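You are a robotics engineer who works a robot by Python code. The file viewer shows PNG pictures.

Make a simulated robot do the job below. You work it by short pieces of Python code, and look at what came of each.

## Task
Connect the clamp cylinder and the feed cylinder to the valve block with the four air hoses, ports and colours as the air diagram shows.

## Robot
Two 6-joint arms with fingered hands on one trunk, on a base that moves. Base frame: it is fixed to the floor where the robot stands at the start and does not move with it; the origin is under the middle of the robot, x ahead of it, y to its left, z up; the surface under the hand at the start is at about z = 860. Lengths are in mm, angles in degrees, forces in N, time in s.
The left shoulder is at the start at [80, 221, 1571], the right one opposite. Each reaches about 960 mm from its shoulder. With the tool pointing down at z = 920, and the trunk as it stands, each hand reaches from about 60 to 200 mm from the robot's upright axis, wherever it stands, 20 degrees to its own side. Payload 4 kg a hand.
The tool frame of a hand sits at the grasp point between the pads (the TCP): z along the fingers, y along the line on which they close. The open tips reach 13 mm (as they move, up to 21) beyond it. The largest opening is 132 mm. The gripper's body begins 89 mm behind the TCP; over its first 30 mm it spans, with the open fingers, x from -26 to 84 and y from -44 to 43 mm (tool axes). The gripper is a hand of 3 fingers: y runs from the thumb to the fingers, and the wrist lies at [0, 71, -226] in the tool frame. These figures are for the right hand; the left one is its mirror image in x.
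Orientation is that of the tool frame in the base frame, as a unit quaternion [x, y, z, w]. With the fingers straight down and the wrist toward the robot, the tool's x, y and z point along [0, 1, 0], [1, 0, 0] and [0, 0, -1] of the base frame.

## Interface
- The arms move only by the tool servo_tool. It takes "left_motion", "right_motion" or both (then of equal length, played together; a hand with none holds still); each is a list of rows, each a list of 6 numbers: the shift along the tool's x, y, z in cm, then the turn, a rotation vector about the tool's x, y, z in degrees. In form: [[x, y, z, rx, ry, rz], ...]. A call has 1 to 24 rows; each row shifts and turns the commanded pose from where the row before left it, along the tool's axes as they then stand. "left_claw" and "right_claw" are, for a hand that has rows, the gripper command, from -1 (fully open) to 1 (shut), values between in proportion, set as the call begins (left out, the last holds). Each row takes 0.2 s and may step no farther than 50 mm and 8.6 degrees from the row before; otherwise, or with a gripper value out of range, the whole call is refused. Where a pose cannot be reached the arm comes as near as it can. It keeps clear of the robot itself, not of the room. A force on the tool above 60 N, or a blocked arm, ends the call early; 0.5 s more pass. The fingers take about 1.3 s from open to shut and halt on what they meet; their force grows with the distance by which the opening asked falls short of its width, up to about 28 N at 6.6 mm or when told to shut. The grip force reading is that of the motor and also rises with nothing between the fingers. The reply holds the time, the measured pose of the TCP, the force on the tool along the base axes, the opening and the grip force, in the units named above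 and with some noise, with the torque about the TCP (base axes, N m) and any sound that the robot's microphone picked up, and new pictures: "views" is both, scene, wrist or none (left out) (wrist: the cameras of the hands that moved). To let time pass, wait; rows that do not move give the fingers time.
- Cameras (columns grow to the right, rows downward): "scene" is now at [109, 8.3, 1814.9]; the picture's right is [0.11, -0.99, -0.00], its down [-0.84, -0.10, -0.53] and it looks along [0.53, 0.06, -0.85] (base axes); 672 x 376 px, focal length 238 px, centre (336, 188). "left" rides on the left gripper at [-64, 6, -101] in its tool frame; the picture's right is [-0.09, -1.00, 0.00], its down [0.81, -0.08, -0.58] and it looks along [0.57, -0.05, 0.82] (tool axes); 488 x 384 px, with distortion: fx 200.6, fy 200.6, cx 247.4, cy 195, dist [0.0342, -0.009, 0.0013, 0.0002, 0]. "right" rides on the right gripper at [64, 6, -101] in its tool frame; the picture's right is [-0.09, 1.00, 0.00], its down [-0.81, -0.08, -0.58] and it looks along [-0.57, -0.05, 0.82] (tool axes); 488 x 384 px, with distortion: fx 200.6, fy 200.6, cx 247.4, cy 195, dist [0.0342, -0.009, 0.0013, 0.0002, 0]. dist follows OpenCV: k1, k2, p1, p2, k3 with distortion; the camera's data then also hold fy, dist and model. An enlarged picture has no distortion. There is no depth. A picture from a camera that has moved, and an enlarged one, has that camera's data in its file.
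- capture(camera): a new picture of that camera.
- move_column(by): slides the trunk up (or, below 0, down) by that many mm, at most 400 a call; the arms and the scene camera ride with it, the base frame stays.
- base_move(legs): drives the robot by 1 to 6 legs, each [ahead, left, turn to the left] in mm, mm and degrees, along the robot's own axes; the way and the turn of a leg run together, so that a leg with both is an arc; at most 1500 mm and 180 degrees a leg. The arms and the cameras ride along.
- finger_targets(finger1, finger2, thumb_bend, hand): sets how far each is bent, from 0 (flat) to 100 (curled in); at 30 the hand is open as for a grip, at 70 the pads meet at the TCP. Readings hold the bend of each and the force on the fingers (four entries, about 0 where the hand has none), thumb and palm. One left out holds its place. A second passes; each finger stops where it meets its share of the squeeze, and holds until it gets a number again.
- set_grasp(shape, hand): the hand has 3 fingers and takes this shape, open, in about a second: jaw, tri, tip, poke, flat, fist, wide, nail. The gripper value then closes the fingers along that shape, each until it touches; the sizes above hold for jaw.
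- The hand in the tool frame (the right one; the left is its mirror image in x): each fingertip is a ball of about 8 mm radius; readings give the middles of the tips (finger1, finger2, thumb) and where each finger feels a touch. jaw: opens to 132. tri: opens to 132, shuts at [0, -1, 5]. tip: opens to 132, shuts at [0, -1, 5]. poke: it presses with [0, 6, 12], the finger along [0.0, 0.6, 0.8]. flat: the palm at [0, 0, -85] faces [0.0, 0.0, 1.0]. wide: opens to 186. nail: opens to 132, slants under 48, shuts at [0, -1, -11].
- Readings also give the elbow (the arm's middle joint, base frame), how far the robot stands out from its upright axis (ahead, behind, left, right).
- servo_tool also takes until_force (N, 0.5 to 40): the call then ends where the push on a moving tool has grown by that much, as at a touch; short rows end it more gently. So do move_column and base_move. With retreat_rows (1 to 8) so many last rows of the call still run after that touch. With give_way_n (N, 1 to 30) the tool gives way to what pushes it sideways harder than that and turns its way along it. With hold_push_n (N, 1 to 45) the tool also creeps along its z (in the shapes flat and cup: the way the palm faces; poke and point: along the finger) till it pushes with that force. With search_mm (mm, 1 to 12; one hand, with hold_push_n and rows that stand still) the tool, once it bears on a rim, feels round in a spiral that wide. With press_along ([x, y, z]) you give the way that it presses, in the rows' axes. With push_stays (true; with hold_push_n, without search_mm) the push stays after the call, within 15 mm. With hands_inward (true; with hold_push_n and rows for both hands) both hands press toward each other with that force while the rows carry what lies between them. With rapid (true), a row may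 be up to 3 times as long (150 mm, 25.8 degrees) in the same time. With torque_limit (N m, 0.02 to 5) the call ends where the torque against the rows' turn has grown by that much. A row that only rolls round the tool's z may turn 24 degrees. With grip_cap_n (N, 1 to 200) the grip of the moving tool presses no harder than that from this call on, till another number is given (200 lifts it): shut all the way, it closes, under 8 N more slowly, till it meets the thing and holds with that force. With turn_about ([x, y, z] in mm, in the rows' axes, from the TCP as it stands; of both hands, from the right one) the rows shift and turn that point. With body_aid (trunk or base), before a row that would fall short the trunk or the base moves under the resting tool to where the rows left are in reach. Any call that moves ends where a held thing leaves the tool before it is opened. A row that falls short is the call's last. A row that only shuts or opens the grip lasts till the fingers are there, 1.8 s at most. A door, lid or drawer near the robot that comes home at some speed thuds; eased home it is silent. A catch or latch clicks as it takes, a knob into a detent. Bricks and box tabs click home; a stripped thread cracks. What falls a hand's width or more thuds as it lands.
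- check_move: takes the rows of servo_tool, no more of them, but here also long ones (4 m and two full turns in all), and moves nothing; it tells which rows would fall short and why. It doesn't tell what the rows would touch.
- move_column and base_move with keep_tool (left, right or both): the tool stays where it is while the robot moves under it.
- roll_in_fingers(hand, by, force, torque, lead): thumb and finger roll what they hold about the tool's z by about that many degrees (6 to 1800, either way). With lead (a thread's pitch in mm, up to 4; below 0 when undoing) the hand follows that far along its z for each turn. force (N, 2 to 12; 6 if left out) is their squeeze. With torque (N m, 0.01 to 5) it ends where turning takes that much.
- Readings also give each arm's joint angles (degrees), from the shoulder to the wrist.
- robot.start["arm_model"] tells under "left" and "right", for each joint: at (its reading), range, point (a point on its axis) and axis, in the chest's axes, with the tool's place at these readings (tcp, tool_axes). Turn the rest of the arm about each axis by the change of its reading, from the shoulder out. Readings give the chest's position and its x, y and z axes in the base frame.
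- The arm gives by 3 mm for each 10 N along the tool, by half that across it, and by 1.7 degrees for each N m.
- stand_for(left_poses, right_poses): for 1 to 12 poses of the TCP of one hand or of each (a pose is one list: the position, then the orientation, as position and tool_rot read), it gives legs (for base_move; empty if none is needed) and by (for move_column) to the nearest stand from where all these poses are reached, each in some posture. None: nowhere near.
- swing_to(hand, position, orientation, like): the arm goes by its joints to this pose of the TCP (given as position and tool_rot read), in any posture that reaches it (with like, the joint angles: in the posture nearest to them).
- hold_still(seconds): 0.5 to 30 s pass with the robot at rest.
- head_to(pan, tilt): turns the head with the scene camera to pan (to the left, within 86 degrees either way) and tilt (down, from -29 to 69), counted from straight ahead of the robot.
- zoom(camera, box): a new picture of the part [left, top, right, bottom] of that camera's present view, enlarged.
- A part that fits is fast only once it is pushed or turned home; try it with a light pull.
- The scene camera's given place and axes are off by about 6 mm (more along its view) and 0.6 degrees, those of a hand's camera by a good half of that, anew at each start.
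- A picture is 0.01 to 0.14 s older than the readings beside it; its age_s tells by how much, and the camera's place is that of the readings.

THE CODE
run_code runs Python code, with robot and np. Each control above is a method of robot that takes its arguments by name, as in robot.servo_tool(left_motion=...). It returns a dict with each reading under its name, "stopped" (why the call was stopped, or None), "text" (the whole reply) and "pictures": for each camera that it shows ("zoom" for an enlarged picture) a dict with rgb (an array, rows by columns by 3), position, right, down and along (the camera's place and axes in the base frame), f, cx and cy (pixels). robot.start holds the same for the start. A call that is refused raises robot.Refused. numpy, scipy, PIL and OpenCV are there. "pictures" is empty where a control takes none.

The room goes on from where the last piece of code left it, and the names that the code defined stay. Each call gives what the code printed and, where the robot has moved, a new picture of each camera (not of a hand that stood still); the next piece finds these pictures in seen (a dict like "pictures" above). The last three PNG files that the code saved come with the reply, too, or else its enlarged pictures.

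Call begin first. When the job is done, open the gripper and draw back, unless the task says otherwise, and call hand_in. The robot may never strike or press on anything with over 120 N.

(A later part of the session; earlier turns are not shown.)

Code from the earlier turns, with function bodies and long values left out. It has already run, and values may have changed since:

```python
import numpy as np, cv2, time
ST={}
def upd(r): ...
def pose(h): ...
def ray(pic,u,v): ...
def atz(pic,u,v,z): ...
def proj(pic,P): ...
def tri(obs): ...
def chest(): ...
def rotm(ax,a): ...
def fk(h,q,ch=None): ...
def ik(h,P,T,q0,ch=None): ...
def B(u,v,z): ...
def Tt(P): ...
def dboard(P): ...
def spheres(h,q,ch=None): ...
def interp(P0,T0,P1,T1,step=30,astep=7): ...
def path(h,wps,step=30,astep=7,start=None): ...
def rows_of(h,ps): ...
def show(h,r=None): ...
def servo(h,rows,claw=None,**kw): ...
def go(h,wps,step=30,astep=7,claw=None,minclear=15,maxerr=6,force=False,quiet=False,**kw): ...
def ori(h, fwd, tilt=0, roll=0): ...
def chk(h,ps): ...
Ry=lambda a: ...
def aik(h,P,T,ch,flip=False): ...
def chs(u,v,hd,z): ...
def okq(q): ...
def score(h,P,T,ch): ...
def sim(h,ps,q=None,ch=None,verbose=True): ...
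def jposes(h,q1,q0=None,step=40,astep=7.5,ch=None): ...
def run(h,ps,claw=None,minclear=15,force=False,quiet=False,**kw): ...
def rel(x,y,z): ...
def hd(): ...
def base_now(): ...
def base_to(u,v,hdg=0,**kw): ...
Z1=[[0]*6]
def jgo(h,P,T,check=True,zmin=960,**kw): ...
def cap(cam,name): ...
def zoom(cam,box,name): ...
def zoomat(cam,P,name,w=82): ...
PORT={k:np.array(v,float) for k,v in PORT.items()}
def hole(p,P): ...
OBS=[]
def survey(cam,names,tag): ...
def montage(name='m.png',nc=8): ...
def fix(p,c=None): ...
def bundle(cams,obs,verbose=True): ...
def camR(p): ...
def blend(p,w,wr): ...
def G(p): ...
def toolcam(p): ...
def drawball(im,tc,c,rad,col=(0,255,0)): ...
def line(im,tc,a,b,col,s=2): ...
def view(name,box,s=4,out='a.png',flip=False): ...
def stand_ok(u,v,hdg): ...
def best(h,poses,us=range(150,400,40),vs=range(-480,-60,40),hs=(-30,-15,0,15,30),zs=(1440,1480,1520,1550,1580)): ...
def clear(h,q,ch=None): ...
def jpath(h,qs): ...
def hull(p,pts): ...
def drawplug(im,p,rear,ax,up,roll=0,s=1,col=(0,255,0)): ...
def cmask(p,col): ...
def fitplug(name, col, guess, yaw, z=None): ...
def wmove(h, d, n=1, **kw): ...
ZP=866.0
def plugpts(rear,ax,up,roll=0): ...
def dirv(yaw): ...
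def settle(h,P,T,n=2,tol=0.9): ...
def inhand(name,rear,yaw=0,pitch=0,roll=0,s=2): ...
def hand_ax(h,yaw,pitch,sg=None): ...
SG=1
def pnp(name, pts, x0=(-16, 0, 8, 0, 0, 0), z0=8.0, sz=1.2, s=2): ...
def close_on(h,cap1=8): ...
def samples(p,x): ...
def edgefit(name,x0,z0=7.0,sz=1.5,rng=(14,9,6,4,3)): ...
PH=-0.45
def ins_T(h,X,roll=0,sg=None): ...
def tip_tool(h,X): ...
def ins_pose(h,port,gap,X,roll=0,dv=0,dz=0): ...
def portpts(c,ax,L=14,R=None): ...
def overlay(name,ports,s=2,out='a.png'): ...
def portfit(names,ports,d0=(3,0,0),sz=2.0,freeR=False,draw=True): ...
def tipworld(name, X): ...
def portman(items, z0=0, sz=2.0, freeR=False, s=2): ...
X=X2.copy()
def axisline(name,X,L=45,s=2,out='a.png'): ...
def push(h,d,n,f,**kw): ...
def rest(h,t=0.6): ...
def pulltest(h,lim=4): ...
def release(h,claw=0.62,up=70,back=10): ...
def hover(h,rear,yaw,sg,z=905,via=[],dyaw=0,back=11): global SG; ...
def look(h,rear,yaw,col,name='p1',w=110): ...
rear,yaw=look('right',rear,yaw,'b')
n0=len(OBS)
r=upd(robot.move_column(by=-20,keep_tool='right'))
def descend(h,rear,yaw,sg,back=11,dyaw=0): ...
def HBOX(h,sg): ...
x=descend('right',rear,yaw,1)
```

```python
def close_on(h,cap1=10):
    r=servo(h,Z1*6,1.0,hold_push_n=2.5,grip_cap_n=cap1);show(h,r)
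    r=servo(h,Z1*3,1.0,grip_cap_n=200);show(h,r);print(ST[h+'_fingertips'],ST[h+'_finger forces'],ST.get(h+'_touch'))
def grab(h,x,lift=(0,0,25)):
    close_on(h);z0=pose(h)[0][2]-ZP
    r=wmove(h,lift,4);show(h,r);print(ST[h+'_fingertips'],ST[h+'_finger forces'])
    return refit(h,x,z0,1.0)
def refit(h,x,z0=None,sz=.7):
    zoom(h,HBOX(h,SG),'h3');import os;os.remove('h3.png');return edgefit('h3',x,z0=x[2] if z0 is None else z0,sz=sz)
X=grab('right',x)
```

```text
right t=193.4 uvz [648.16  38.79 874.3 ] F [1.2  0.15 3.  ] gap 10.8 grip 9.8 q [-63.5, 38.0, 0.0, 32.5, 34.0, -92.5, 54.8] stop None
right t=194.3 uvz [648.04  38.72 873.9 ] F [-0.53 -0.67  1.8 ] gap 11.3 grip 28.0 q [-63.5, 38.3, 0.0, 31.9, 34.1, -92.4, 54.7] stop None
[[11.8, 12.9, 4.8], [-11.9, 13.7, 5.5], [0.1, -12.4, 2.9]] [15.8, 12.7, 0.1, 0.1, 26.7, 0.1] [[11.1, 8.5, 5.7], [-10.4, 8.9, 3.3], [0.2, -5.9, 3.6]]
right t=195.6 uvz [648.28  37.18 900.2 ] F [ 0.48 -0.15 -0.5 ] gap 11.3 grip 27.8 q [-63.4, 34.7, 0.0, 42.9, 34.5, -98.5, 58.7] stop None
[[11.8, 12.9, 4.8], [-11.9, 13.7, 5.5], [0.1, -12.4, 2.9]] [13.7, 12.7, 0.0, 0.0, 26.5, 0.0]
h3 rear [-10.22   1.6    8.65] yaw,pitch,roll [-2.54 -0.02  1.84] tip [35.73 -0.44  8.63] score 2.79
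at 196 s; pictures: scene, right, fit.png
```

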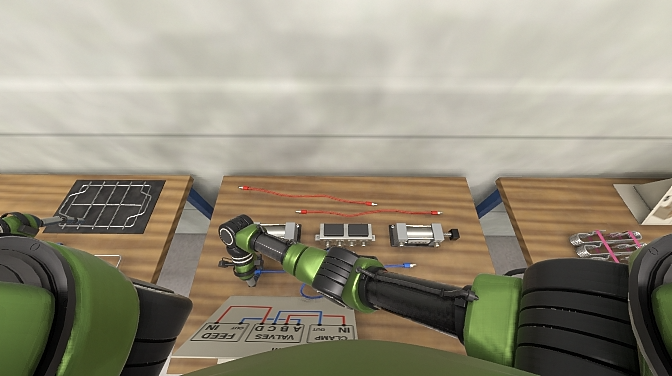

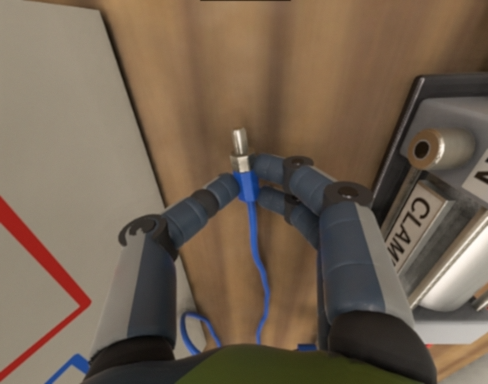

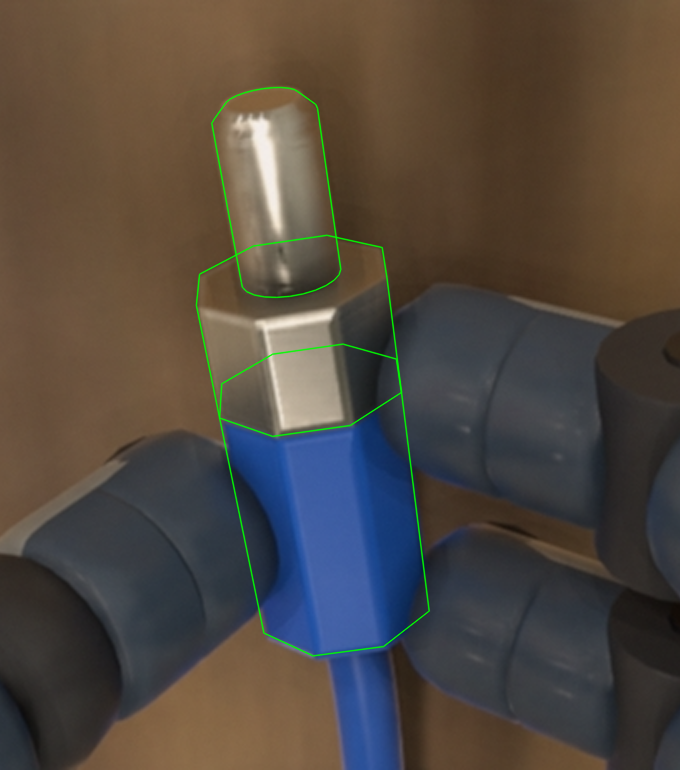

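```python
for n,p_ in dict(A=(737.5,-207.8),B=(737.1,-252.8),C=(736.8,-297.8),D=(736.4,-342.8),cOUT=(738.6,-68.5),cIN=(739.6,61.5),fOUT=(735.3,-481.3),fIN=(734.3,-611.3)).items(): PORT[n]=np.array([*p_,902.9])
r=upd(robot.move_column(by=45));show('right',r)
def present(h,port,X,via=[],gap=7,roll=0):
    Pi,Ti=ins_pose(h,port,gap+12,X,roll)
    go(h,via+[(Pi+B(0,0,35),Ti),(Pi,Ti)],step=15,astep=5)
    X=refit(h,X);Pi,Ti=ins_pose(h,port,gap,X,roll)
    go(h,[(Pi,Ti)],step=5,quiet=True);upd(robot.hold_still(seconds=0.5));show(h);print('aim',Tt(Pi))
    check(h,X);return X
def check(h,X):
    t=toolcam(cap(h,'tmp'));u,v=proj(t,tip_tool(h,X)+6*hand_ax(h,X[3],X[4]))[0]
    zoom(h,[u-55,v-43,u+55,v+44],'i1');import os;os.remove('i1.png');axisline('i1',X)
RP=10.7
X=present('right','cOUT',X,via=[(B(655,0,950),ori('right',-125))])
```

```text
right t=196.9 uvz [647.44  38.49 944.1 ] F [ 0.12  0.38 -0.5 ] gap 11.2 grip 28.6 q [-63.4, 34.6, 0.0, 43.2, 34.5, -98.7, 58.9] stop None
right n 23 err 0 clear 67 elbow @22 jump 5 qend [-56.   3.   0.  84.  25. -53. 140.] qmin [-62.   2.   0.  47.  23. -98.  63.] qmax [-56.  32.   0.  90.  40. -53. 143.]
right t=201.9 uvz [684.3  -67.08 911.8 ] F [ 1.45  0.59 -0.3 ] gap 11.6 grip 28.3 q [-56.9, 2.9, 0.0, 84.1, 23.5, -53.4, 141.5] stop None
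h3 rear [-9.91  1.48  8.28] yaw,pitch,roll [-2.91 -0.2   3.78] tip [36.03 -0.86  8.12] score 2.72
right t=202.9 uvz [694.11 -67.23 911.9 ] F [-0.92  0.08 -0.4 ] gap 11.6 grip 28.0 q [-55.7, 3.8, 0.0, 82.9, 24.1, -53.6, 140.5] stop None
right t=203.4 uvz [694.23 -67.17 912.  ] F [-0.32 -0.01 -0.7 ] gap 11.6 grip 28.2 q [-55.7, 3.8, 0.0, 82.9, 24.0, -53.6, 140.5] stop None
aim [695.61 -67.19 911.15]
at 203 s; pictures: scene, right, left, fit.png, a.png
```

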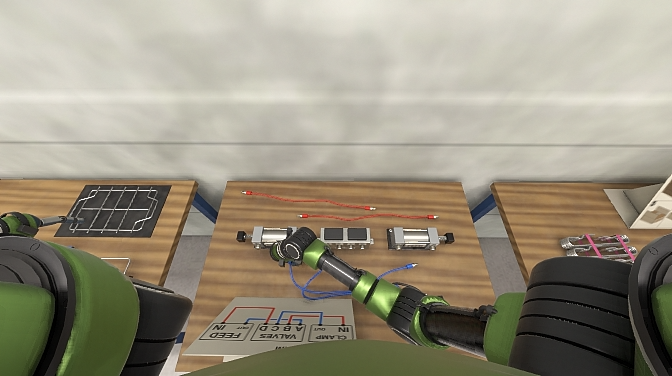

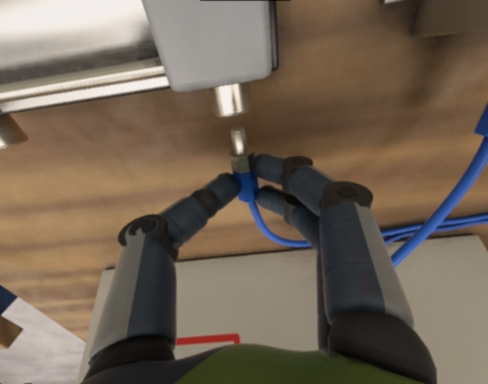

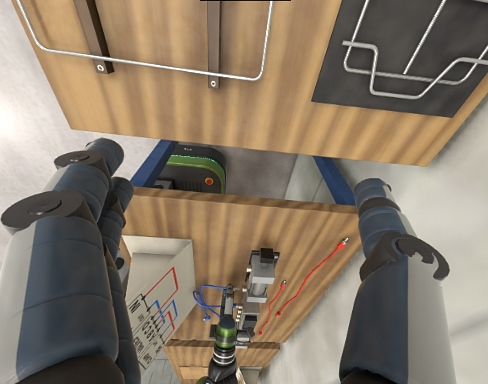

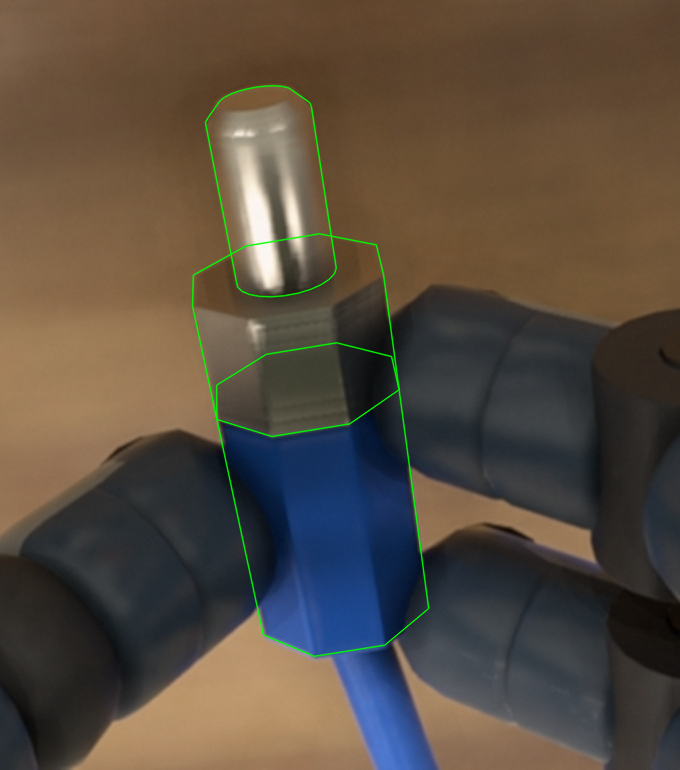

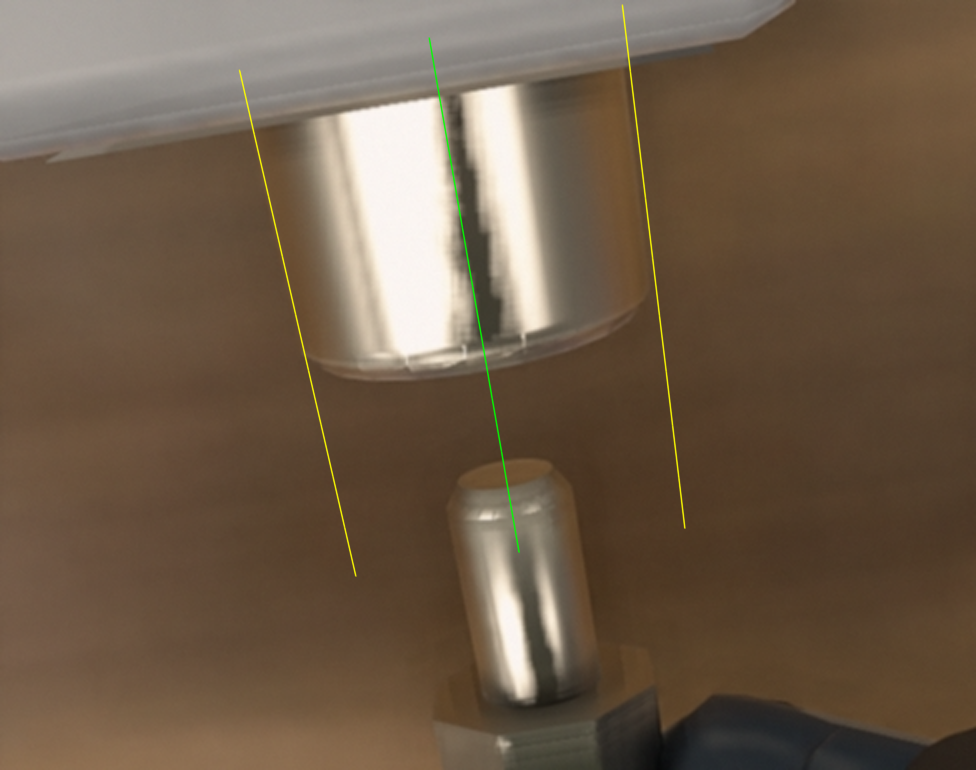

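```python
def depth(h,port,X):
    P,T=pose(h);return (P+T@tip_tool(h,X)-B(*PORT[port]))@dirv(PH)
wmove('right',(0,0,-0.5),1)
r=push('right',16,20,4);rest('right');print('depth',depth('right','cOUT',X));check('right',X)
```

```text
right t=208.4 uvz [706.72 -68.8  911.6 ] F [-0.93  0.71  0.8 ] gap 10.8 grip 27.7 q [-53.9, 4.8, 0.0, 81.7, 25.7, -53.9, 138.5] stop stopped in row 19 (right hand): the force on the tool changed by as much as was asked; the commanded pose now lies on the row's line, as far along as the tool got
right uvz [706.6  -68.86 911.4 ] Fmean [-1.15  1.05  1.09] M [ 0.01 -0.04  0.06] ff [13.6, 12.8, 0.0, 0.0, 27.9, 0.0]
depth 3.9782306660240163
at 209 s; pictures: scene, right, a.png
```

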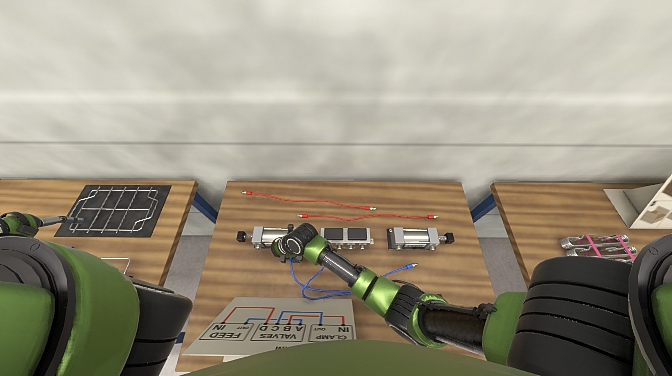

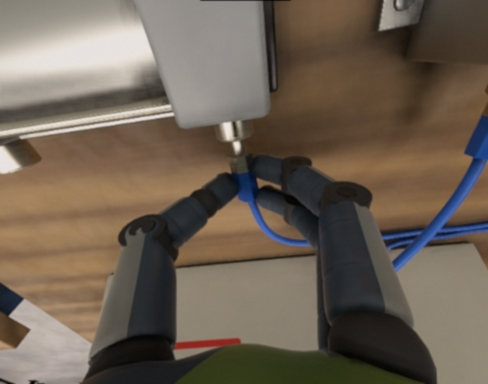

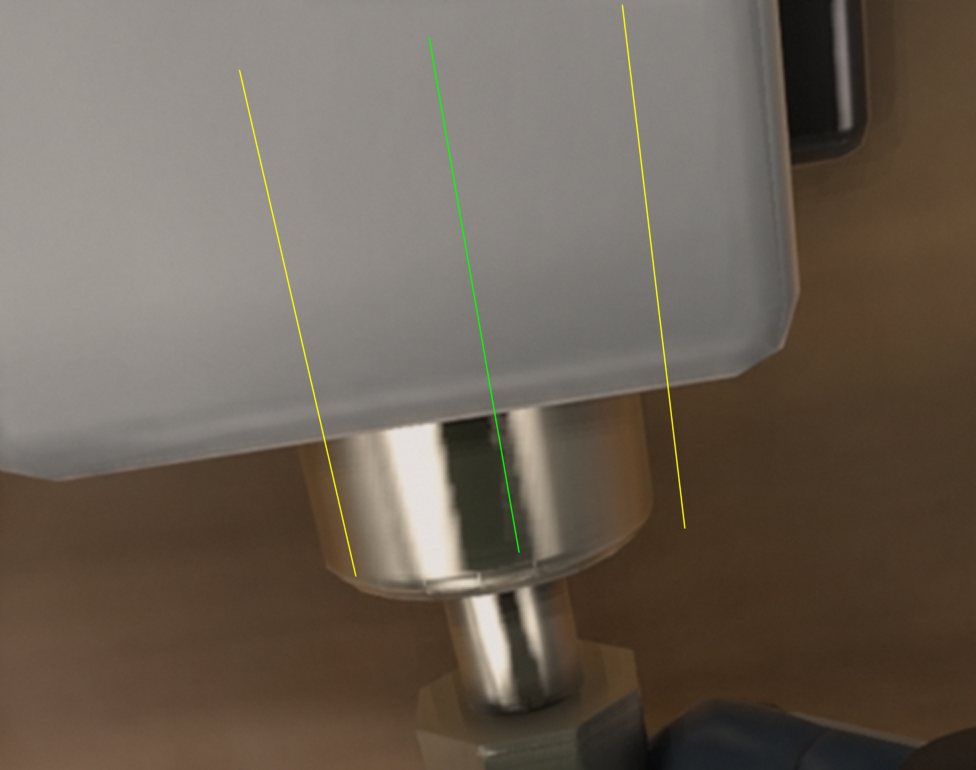

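```python
def seat(h,port,X,fmax=25):
    snapped=False
    for i in range(12):
        r=wmove(h,(3,0,0),3);r2=rest(h,0.5);F=Tt(r2[h+'_mean force']);snapped|=any('heard' in q['text'] and 'snap' in q['text'] for q in(r,r2))
        print('   depth %.1f'%depth(h,port,X),'snap',snapped,[l for q in(r,r2) for l in q['text'].split('\n') if 'heard' in l],r['stopped'])
        if snapped or -F[0]>fmax or r['stopped']: break
        c=np.array([0,F[1] if abs(F[1])>2 else 0,F[2] if abs(F[2])>3.5 else 0])*0.2
        if np.any(c): wmove(h,np.clip(c,-1,1),1)
    return snapped
wmove('right',(0,1.2,0.2),1)
ok=seat('right','cOUT',X);check('right',X)
```

```text
right uvz [707.56 -68.12 910.7 ] Fmean [-4.49 -0.65  1.04] M [-0.01 -0.01 -0.01] ff [14.0, 14.0, 0.1, 0.0, 26.7, 0.1]
   depth 4.9 snap False [] None
right uvz [710.7  -68.48 912.5 ] Fmean [-3.85 -0.44  1.25] M [ 0.01 -0.04  0.02] ff [14.1, 13.9, 0.0, 0.1, 26.8, 0.0]
   depth 8.1 snap False [] None
right uvz [712.57 -66.87 909.2 ] Fmean [-7.89 -2.37  2.37] M [ 0.   -0.03 -0.07] ff [15.8, 14.2, 0.0, 0.1, 26.6, 0.0]
   depth 9.9 snap False [] None
right uvz [712.08 -67.76 910.1 ] Fmean [-11.93  -0.85   2.17] M [-0.01  0.   -0.01] ff [15.0, 13.9, 0.0, 0.0, 26.5, 0.0]
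   depth 9.4 snap False [] None
right uvz [716.76 -67.88 910.4 ] Fmean [-14.43  -0.4    2.71] M [-0.04  0.    0.  ] ff [14.3, 14.0, 0.0, 0.1, 27.3, 0.0]
   depth 14.1 snap True ['heard: snap'] None
at 217 s; pictures: scene, right, a.png
```

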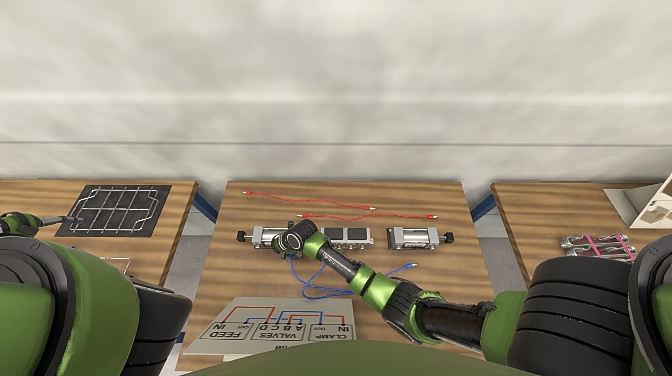

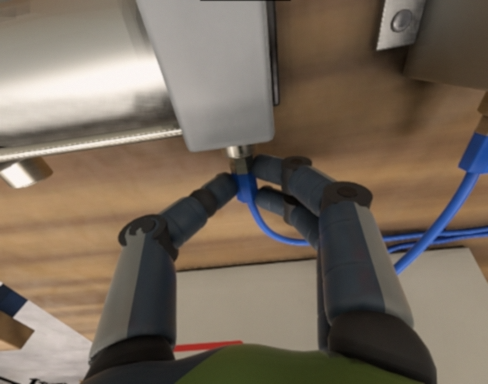

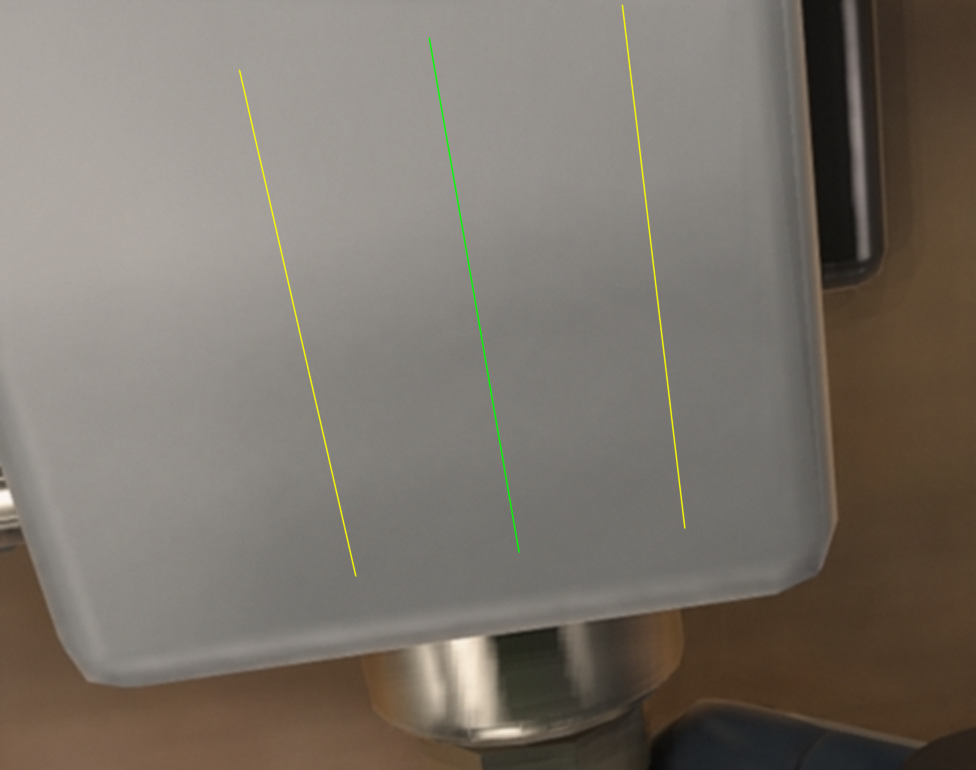

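```python
F=pulltest('right')
if F>3:
    release('right')
    zoomat('right',B(720,-68,903),'i1',w=130)
    pk=[(B(924,-385,z),ori('right',82)) for z in(872,930,1000)]
    ins=[ins_pose('right','B',g,X) for g in(-14,20)]
    print(best('right',pk+ins,hs=(0,))[:8])
    for v in(-250,-330,-400):
        print(v,[(z,round(min(score('right',P,T,chs(385,v,0,z))[0] for P,T in pk)),round(min(score('right',P,T,chs(385,v,0,z))[0] for P,T in ins))) for z in(1510,1540,1565,1584)])
```

```text
right uvz [716.98 -67.84 910.5 ] Fmean [-11.42  -0.2    2.6 ] M [-0.01 -0.03  0.03] ff [14.7, 14.6, 0.0, 0.1, 28.2, 0.0]
right uvz [716.63 -67.63 910.7 ] Fmean [-2.86 -0.81  0.35] M [-0.01 -0.02 -0.02] ff [14.9, 13.9, 0.0, 0.1, 27.5, 0.0]
right uvz [716.54 -67.6  910.9 ] Fmean [-0.42 -0.49 -0.57] M [-0.02  0.02 -0.01] ff [14.5, 13.6, 0.0, 0.0, 27.5, 0.0]
right uvz [716.32 -67.63 910.8 ] Fmean [ 2.1  -0.91  1.01] M [-0.01  0.    0.01] ff [14.8, 13.5, 0.0, 0.1, 27.4, 0.1]
right uvz [717.52 -67.48 911.4 ] Fmean [ 4.52 -1.17  0.48] M [ 0.02 -0.03 -0.03] ff [14.9, 13.2, 0.0, 0.1, 27.2, 0.1]
moved back -0.7526536501515011 pull 4.5164903823677625
right t=224.6 uvz [717.3  -67.52 911.7 ] F [-0.41 -0.29 -0.4 ] gap 25.8 grip 0.0 q [-53.0, 5.7, 0.0, 80.6, 26.2, -54.2, 137.5] stop None
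right t=226.0 uvz [713.02 -67.12 932.2 ] F [-0.25 -0.45  0.7 ] gap 25.9 grip 0.1 q [-53.3, 5.2, 0.0, 84.6, 25.0, -57.2, 139.6] stop None
right t=227.2 uvz [704.83 -67.15 980.1 ] F [ 0.02  0.41 -0.2 ] gap 25.9 grip 0.1 q [-54.3, 3.9, 0.0, 94.2, 22.5, -64.4, 144.6] stop None
[(101, 390, -280, 0, 1580, 69, 63, 40), (101, 390, -280, 0, 1550, 76, 68, 40), (101, 390, -280, 0, 1520, 83, 73, 40), (101, 390, -280, 0, 1480, 90, 79, 40), (101, 390, -320, 0, 1580, 66, 64, 46), (101, 390, -320, 0, 1550, 74, 69, 46), (101, 390, -320, 0, 1520, 80, 74, 46), (101, 390, -320, 0, 1480, 87, 80, 46)]
-250 [(1510, 101, 91), (1540, 101, 96), (1565, 101, 101), (1584, 101, 104)]
-330 [(1510, 101, 129), (1540, 101, 129), (1565, 101, 129), (1584, 101, 130)]
-400 [(1510, 101, 129), (1540, 101, 129), (1565, 101, 130), (1584, 101, 130)]
at 227 s; pictures: scene, right, i1.png
```

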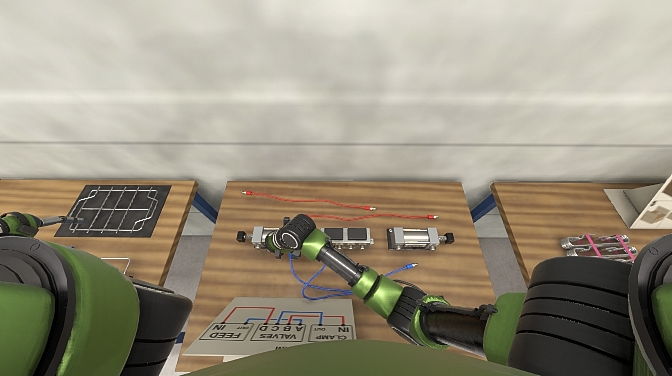

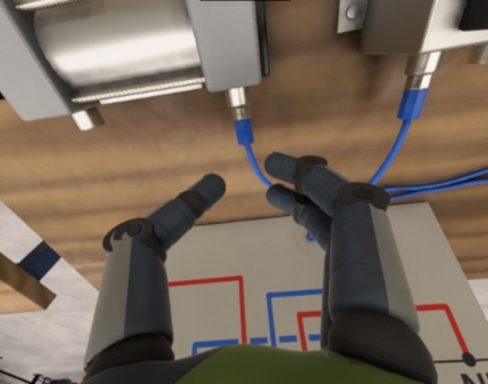

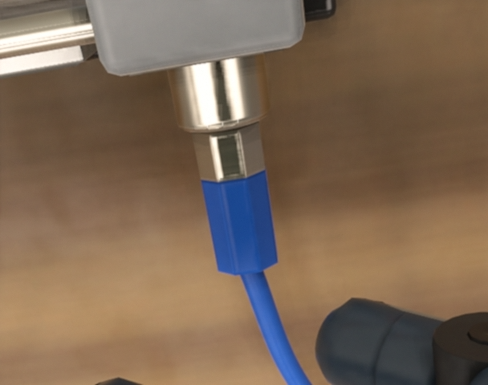

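```python
def trace(h,wps,ch,flip=False):
    ps=[wps[0]]+path(h,wps[1:],step=25,astep=6,start=wps[0]);Q=[]
    for P,T in ps:
        q=aik(h,P,T,ch,flip)
        if q is None: return None
        Q.append(q)
    Q=np.array(Q);Q[:,[4,6]]=np.degrees(np.unwrap(np.radians(Q[:,[4,6]]),axis=0))
    return Q
def good(Q): return Q is not None and all(okq(q) and q[3]>16 for q in Q)
def best2(h,wps,us=(300,345,385),vs=range(-480,-60,50),hs=(0,),zs=(1480,1530,1580)):
    L=[]
    for u in us:
      for v in vs:
        for hdg in hs:
          if not stand_ok(u,v,hdg): continue
          for z in zs:
            ch=chs(u,v,hdg,z)
            for fl in(False,True):
                Q=trace(h,wps,ch,fl)
                if good(Q): L.append((round(min(clear(h,q,ch)[0] for q in Q[::2])),u,v,hdg,z,fl,*[int(a) for a in(Q[:,3].min(),np.abs(Q[:,4]).max(),np.abs(Q[:,5]).min(),np.abs(Q[:,5]).max(),np.abs(Q[:,6]).max())]))
    L.sort(reverse=True);return L
Pi,Ti=ins_pose('right','B',15,X)
wB=[(B(924,-385,872),ori('right',82)),(B(924,-385,1020),ori('right',82)),(B(690,-255,1020),Ti),(Pi,Ti),ins_pose('right','B',-14,X)]
for v in(-150,-250,-450):
    Q=trace('right',wB,chs(385,v,0,1565));print(v,Q[[0,6,12,18,-1]].round(0),sep='\n')
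L=best2('right',wB);print(len(L),*L[:8],sep='\n')
```

```text
-150
[[   1.    4.    0.   76.   -7.  -41. -169.]
 [   1.    2.    0.  103.   -5.  -66. -172.]
 [  -0.  -10.    0.  115.   18.  -70. -208.]
 [  -4.  -19.    0.  123.   34.  -82. -236.]
 [ -11.  -18.    0.  104.   40.  -78. -261.]]
-250
[[ -14.    6.    0.   74.  -20.  -43. -148.]
 [ -14.    4.    0.  101.  -15.  -68. -157.]
 [ -18.   -7.    0.  113.    7.  -66. -190.]
 [ -25.  -14.    0.  119.   25.  -73. -218.]
 [ -30.  -13.    0.  100.   36.  -67. -245.]]
-450
[[ -37.   22.    0.   51.  -37.  -49. -116.]
 [ -37.   18.    0.   83.  -28.  -72. -133.]
 [ -44.    9.    0.   95.  -11.  -65. -162.]
 [ -51.    5.    0.  100.    9.  -66. -192.]
 [ -54.    8.    0.   77.   26.  -53. -222.]]
0
at 227 s; pictures: none, as the robot has not moved
```

```python
for v in(-250,-200,-150,-110):
    ch=chs(385,v,0,1580);print(v,[(f,round(aik('right',B(924,-385,872),ori('right',f),ch)[6])) for f in(82,90,100,110,120,130)],'B',[round(score('right',*ins_pose('right','B',g,X),ch)[0]) for g in(-14,20)],stand_ok(385,v,0))
r=upd(robot.move_column(by=18))
wps=[(B(760,-150,1020),ori('right',175)),(B(900,-370,1000),ori('right',135))]
go('right',wps,step=30,astep=6)
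zoom('scene',[200,185,480,342],'s3')
```

```text
-250 [(82, -147), (90, -160), (100, -179), (110, 162), (120, 145), (130, 130)] B [104, 104] True
-200 [(82, -157), (90, -172), (100, 169), (110, 152), (120, 136), (130, 123)] B [69, 65] True
-150 [(82, -168), (90, 177), (100, 158), (110, 142), (120, 127), (130, 115)] B [26, 22] True
-110 [(82, -177), (90, 167), (100, 150), (110, 134), (120, 121), (130, 110)] B [-2, -8] True
right n 13 err 0 clear 94 elbow @0 jump 4 qend [ -7.   2.   0.  97.  25. -67. 139.] qmin [-51.  -2.   0.  96.  24. -73. 134.] qmax [ -7.   3.   0. 103.  28. -66. 142.]
right t=231.5 uvz [ 901.25 -370.35 1003.6 ] F [0.47 0.17 0.1 ] gap 25.9 grip 0.0 q [-7.2, 1.4, 0.0, 98.1, 25.2, -68.1, 139.1] stop None
at 232 s; pictures: scene, right, left, s3.png
```

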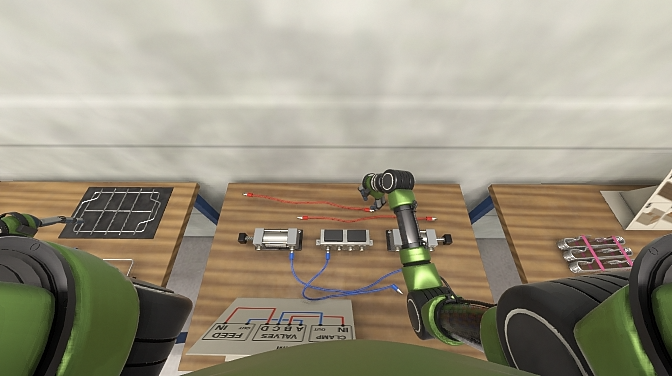

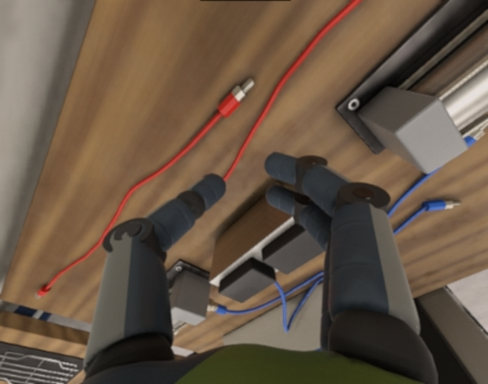

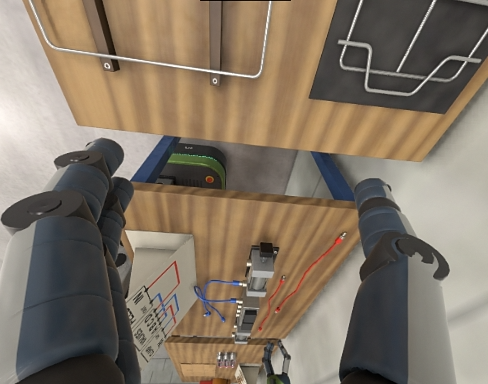

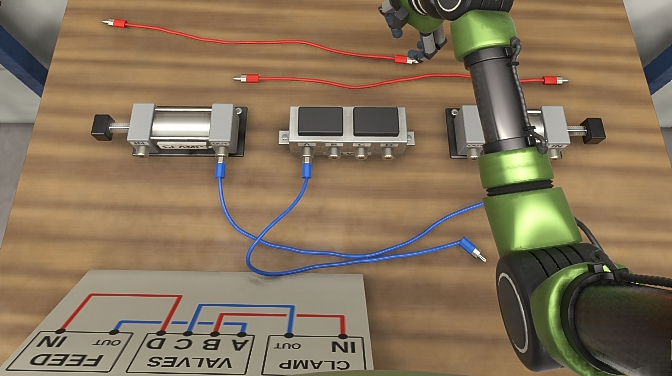

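```python
print([round(clear('right',aik('right',*pose('right'),chs(385,v,0,1584)),chs(385,v,0,1584))[0]) for v in(-250,-200,-150,-105)])
r=base_to(382,-105,0.2,keep_tool='right');show('right',r);print(Tt(ST['chest position']))
rear=B(928,-368,ZP);yaw=-98
hover('right',rear,yaw,1,z=925,dyaw=12,via=[(B(925,-380,980),ori('right',100))])
rear,yaw=look('right',rear,yaw,'r')
```

```text
[109, 105, 80, 70]
base (array([ 383.67, -108.7 ]), 0.0) None t 235.2
right t=235.2 uvz [ 899.83 -372.84 1002.9 ] F [0.22 0.35 0.  ] gap 25.9 grip 0.0 q [13.7, 2.5, 0.0, 96.9, 34.1, -78.3, 120.3] stop None
[ 386.56 -107.2  1583.5 ]
right n 9 err 0 clear 66 upper @3 jump 7 qend [  8.   3.   0.  83.  11. -47. 164.] qmin [  8.   2.   0.  83.  11. -74. 126.] qmax [ 13.   3.   0.  96.  32. -47. 164.]
right t=237.4 uvz [ 928.06 -379.43  927.  ] F [ 0.35 -0.22  0.1 ] gap 27.8 grip 0.2 q [8.2, 3.1, 0.0, 83.3, 11.0, -47.8, 163.3] stop None
p1 rear [ 931.48 -366.79  866.  ] yaw -98.2 cost 0.031
at 238 s; pictures: scene, right, left, fit_p1.png
```

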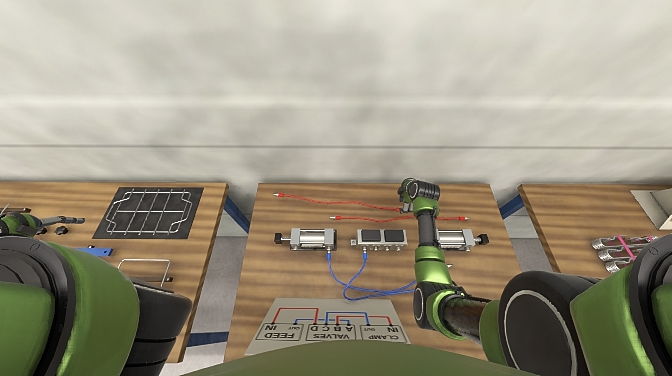

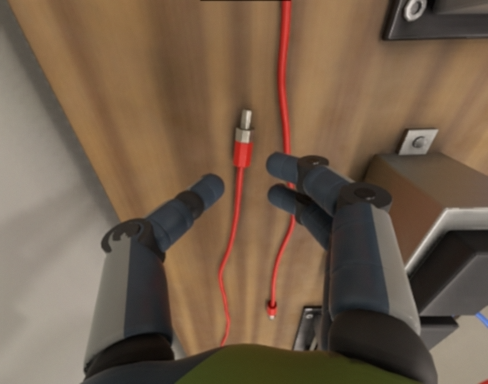

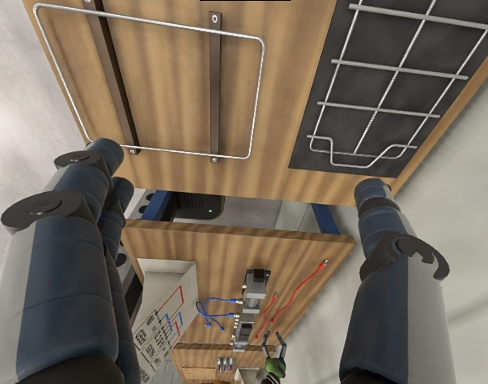

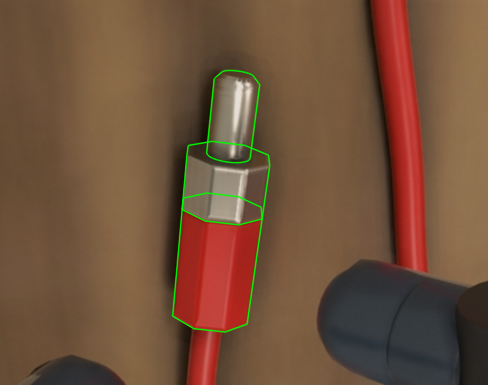

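```python
def descend(h,rear,yaw,sg,back=11,dyaw=0):
    Pa,Tg=hover(h,rear,yaw,sg,z=886,back=back,dyaw=dyaw)
    r=wmove(h,(0,0,-16),12,until_force=2);show(h,r);upd(robot.hold_still(seconds=0.5))
    zoom(h,HBOX(h,sg),'h1');import os;os.remove('h1.png');P,T=pose(h);z0=P[2]-ZP
    a=T.T@dirv(yaw);r0=T.T@(rear-P)
    return edgefit('h1',[r0[0],r0[1],z0,np.degrees(np.arcsin(a[1])),0,0],z0=z0,sz=.6)
x=descend('right',rear,yaw,1,back=11.5,dyaw=9.5)
```

```text
right n 2 err 0 clear 78 upper @0 jump 5 qend [  8.   5.   0.  73.   9. -40. 166.] qmin [  8.   4.   0.  73.   9. -44. 164.] qmax [  8.   5.   0.  78.  10. -40. 166.]
right t=238.9 uvz [ 930.47 -376.42  885.2 ] F [-0.3  -0.95 -0.5 ] gap 27.8 grip 0.1 q [7.2, 4.7, 0.0, 74.4, 8.2, -39.6, 167.2] stop None
right t=242.0 uvz [ 930.23 -376.87  874.9 ] F [0.27 0.86 0.8 ] gap 28.8 grip 0.1 q [7.2, 5.3, 0.0, 71.7, 8.6, -37.6, 166.6] stop stopped in row 11 (right hand): the force on the tool changed by as much as was asked; the commanded pose now lies on the row's line, as far along as the tool got
h1 rear [-10.34  -1.24   8.42] yaw,pitch,roll [9.46 0.63 0.8 ] tip [35.03  6.32  8.93] score 2.66
at 242 s; pictures: scene, right, fit.png
```

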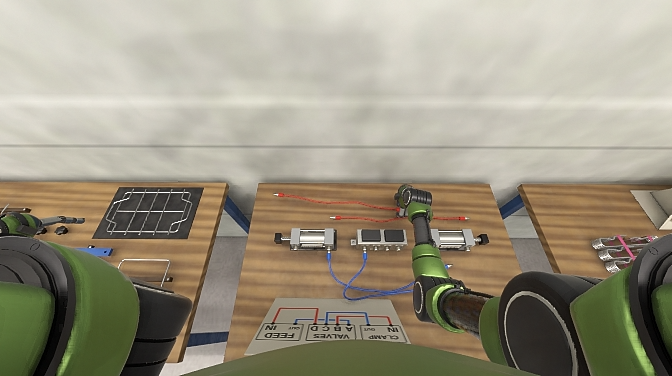

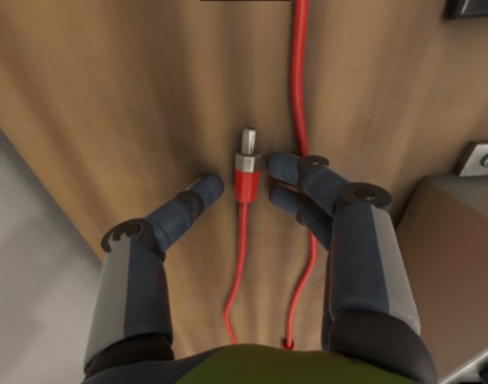

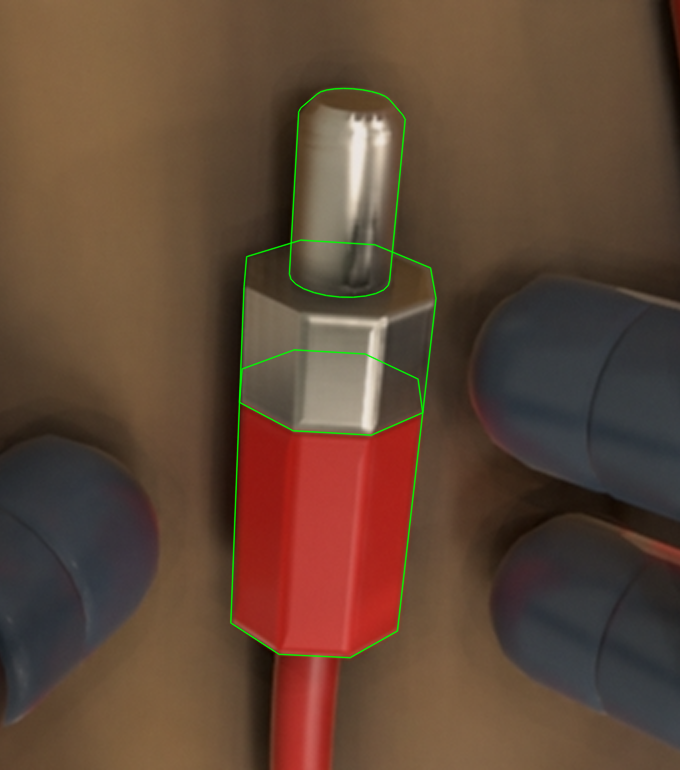

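```python
x[3]=4;x[1]=0
X=grab('right',x)
```

```text
right t=245.2 uvz [ 930.13 -376.52  874.9 ] F [-0.29  0.09  3.1 ] gap 11.1 grip 10.3 q [7.1, 5.4, 0.0, 71.6, 8.5, -37.5, 166.8] stop None
right t=246.0 uvz [ 929.79 -376.94  873.3 ] F [-0.06 -0.19  2.3 ] gap 12.0 grip 27.8 q [7.1, 5.4, 0.0, 71.5, 8.5, -37.4, 166.8] stop None
[[12.6, 14.6, 4.9], [-11.2, 13.8, 5.0], [0.4, -10.9, 3.3]] [15.7, 13.5, 0.0, 0.0, 26.6, 0.0] [[10.9, 10.4, 5.7], [-10.2, 10.3, 3.7], [0.1, -4.9, 2.9]]
right t=247.4 uvz [ 929.29 -375.84  899.3 ] F [ 0.89 -0.49 -0.8 ] gap 12.0 grip 27.8 q [7.2, 4.1, 0.0, 77.5, 7.8, -42.0, 167.7] stop None
[[12.6, 14.6, 4.9], [-11.2, 13.8, 5.0], [0.4, -10.9, 3.3]] [13.2, 13.2, 0.0, 0.0, 26.6, 0.1]
h3 rear [-9.58  0.44  8.36] yaw,pitch,roll [ 4.67 -0.4  12.14] tip [36.26  4.19  8.03] score 2.66
at 247 s; pictures: scene, right, fit.png
```

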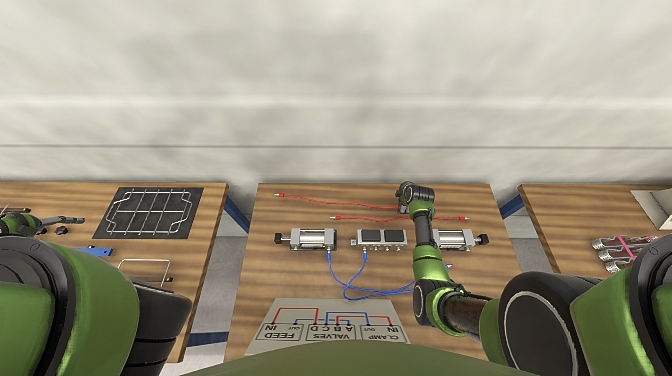

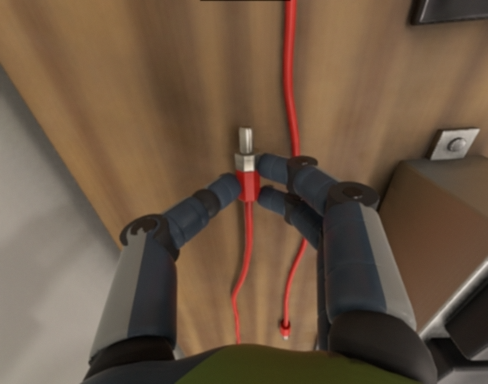

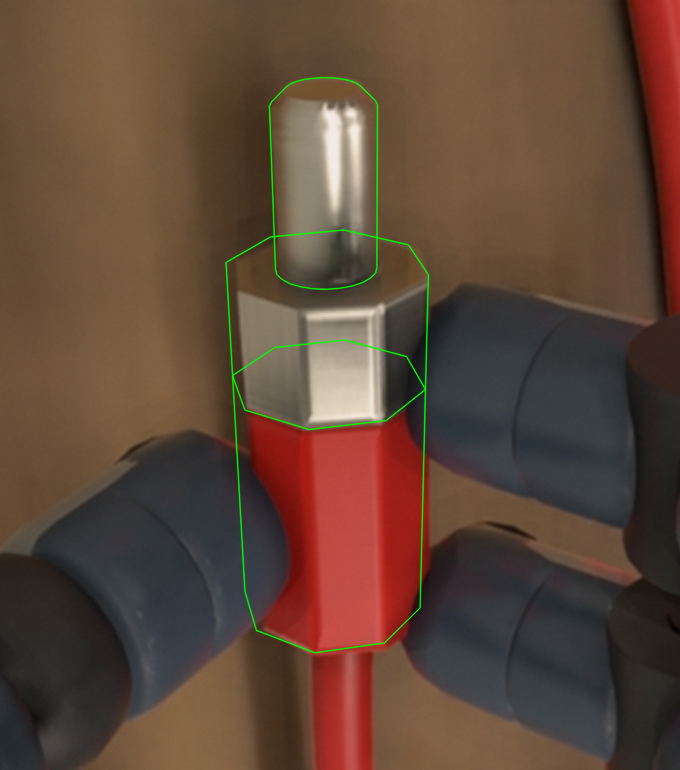

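```python
go('right',[(B(925,-365,950),ori('right',100)),(B(870,-310,1040),ori('right',128))],step=20,astep=5)
r=base_to(382,-255,0.2,keep_tool='right');show('right',r);print(Tt(ST['chest position']))
Pi,Ti=ins_pose('right','B',25,X)
go('right',[(B(780,-260,1050),ori('right',145)),(B(680,-248,1020),ori('right',165))],step=20,astep=5)
zoom('scene',[200,185,480,342],'s3')
```

```text
right n 9 err 0 clear 35 upper @8 jump 4 qend [  4.  -4.   0. 109.  27. -76. 138.] qmin [  4.  -4.   0.  81.  10. -76. 138.] qmax [  7.   4.   0. 109.  27. -45. 164.]
right t=249.8 uvz [ 869.89 -311.18 1039.  ] F [-0.28 -0.23 -0.6 ] gap 11.9 grip 28.0 q [4.5, -4.1, 0.0, 110.1, 26.7, -75.4, 137.8] stop None
base (array([ 381.11, -252.49]), 0.10000000000000142) None t 253.4
right t=253.4 uvz [ 871.16 -309.8  1040.4 ] F [-0.66 -0.42  0.2 ] gap 11.1 grip 27.9 q [-18.6, -1.1, 0.0, 106.9, 13.6, -67.6, 159.9] stop None
[ 385.49 -249.57 1583.9 ]
right n 12 err 0 clear 114 elbow @10 jump 2 qend [-37. -19.   0. 120.  25. -69. 140.] qmin [-37. -19.   0. 108.  15. -71. 140.] qmax [-20.  -2.   0. 120.  25. -69. 158.]
right t=256.4 uvz [ 679.99 -246.69 1019.3 ] F [-0.34  1.58 -0.8 ] gap 11.1 grip 28.5 q [-37.9, -19.8, 0.0, 120.6, 24.8, -68.6, 140.6] stop None
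at 256 s; pictures: scene, right, left, s3.png
```

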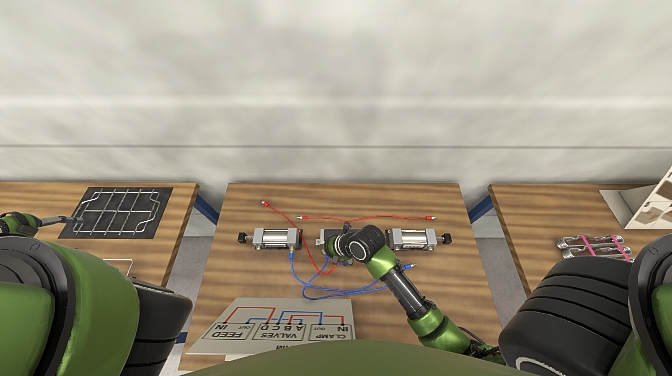

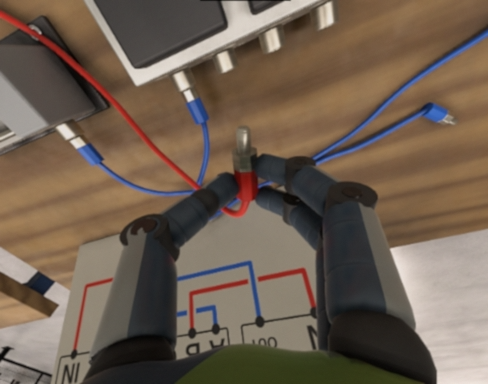

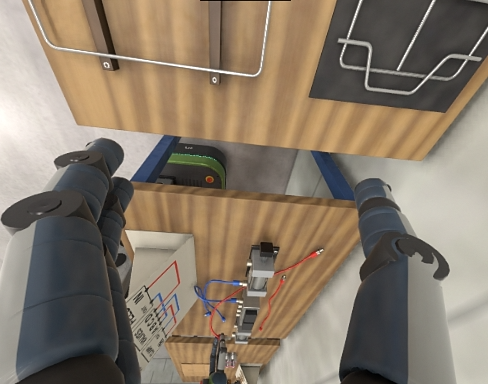

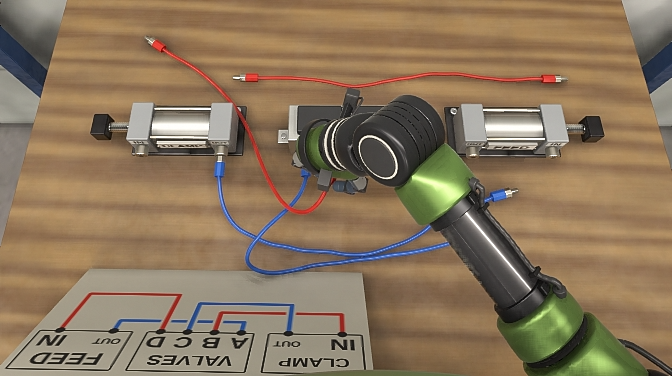

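```python
X=present('right','B',X,via=[(B(680,-251,980),ins_T('right',X))])
```

```text
right n 10 err 0 clear 102 elbow @9 jump 7 qend [-33. -15.   0.  98.  38. -67. 109.] qmin [-36. -19.   0.  98.  29. -76. 109.] qmax [-33. -15.   0. 118.  38. -67. 133.]
right t=258.8 uvz [ 680.04 -251.53  909.8 ] F [0.88 0.46 0.4 ] gap 11.1 grip 27.9 q [-33.5, -15.7, 0.0, 99.2, 37.8, -66.6, 109.4] stop None
h3 rear [-9.29  0.57  8.51] yaw,pitch,roll [ 2.57 -1.64  1.17] tip [36.65  2.63  7.19] score 2.79
right t=259.9 uvz [ 694.3  -251.52  912.2 ] F [-0.22 -0.04 -0.4 ] gap 11.1 grip 28.0 q [-31.5, -13.8, 0.0, 97.8, 38.2, -68.1, 110.0] stop None
right t=260.4 uvz [ 694.62 -251.52  912.2 ] F [ 0.04 -0.54 -0.2 ] gap 11.1 grip 28.1 q [-31.5, -13.8, 0.0, 97.8, 38.1, -68.1, 110.0] stop None
aim [ 693.6  -251.47  911.14]
at 260 s; pictures: scene, right, fit.png, a.png
```

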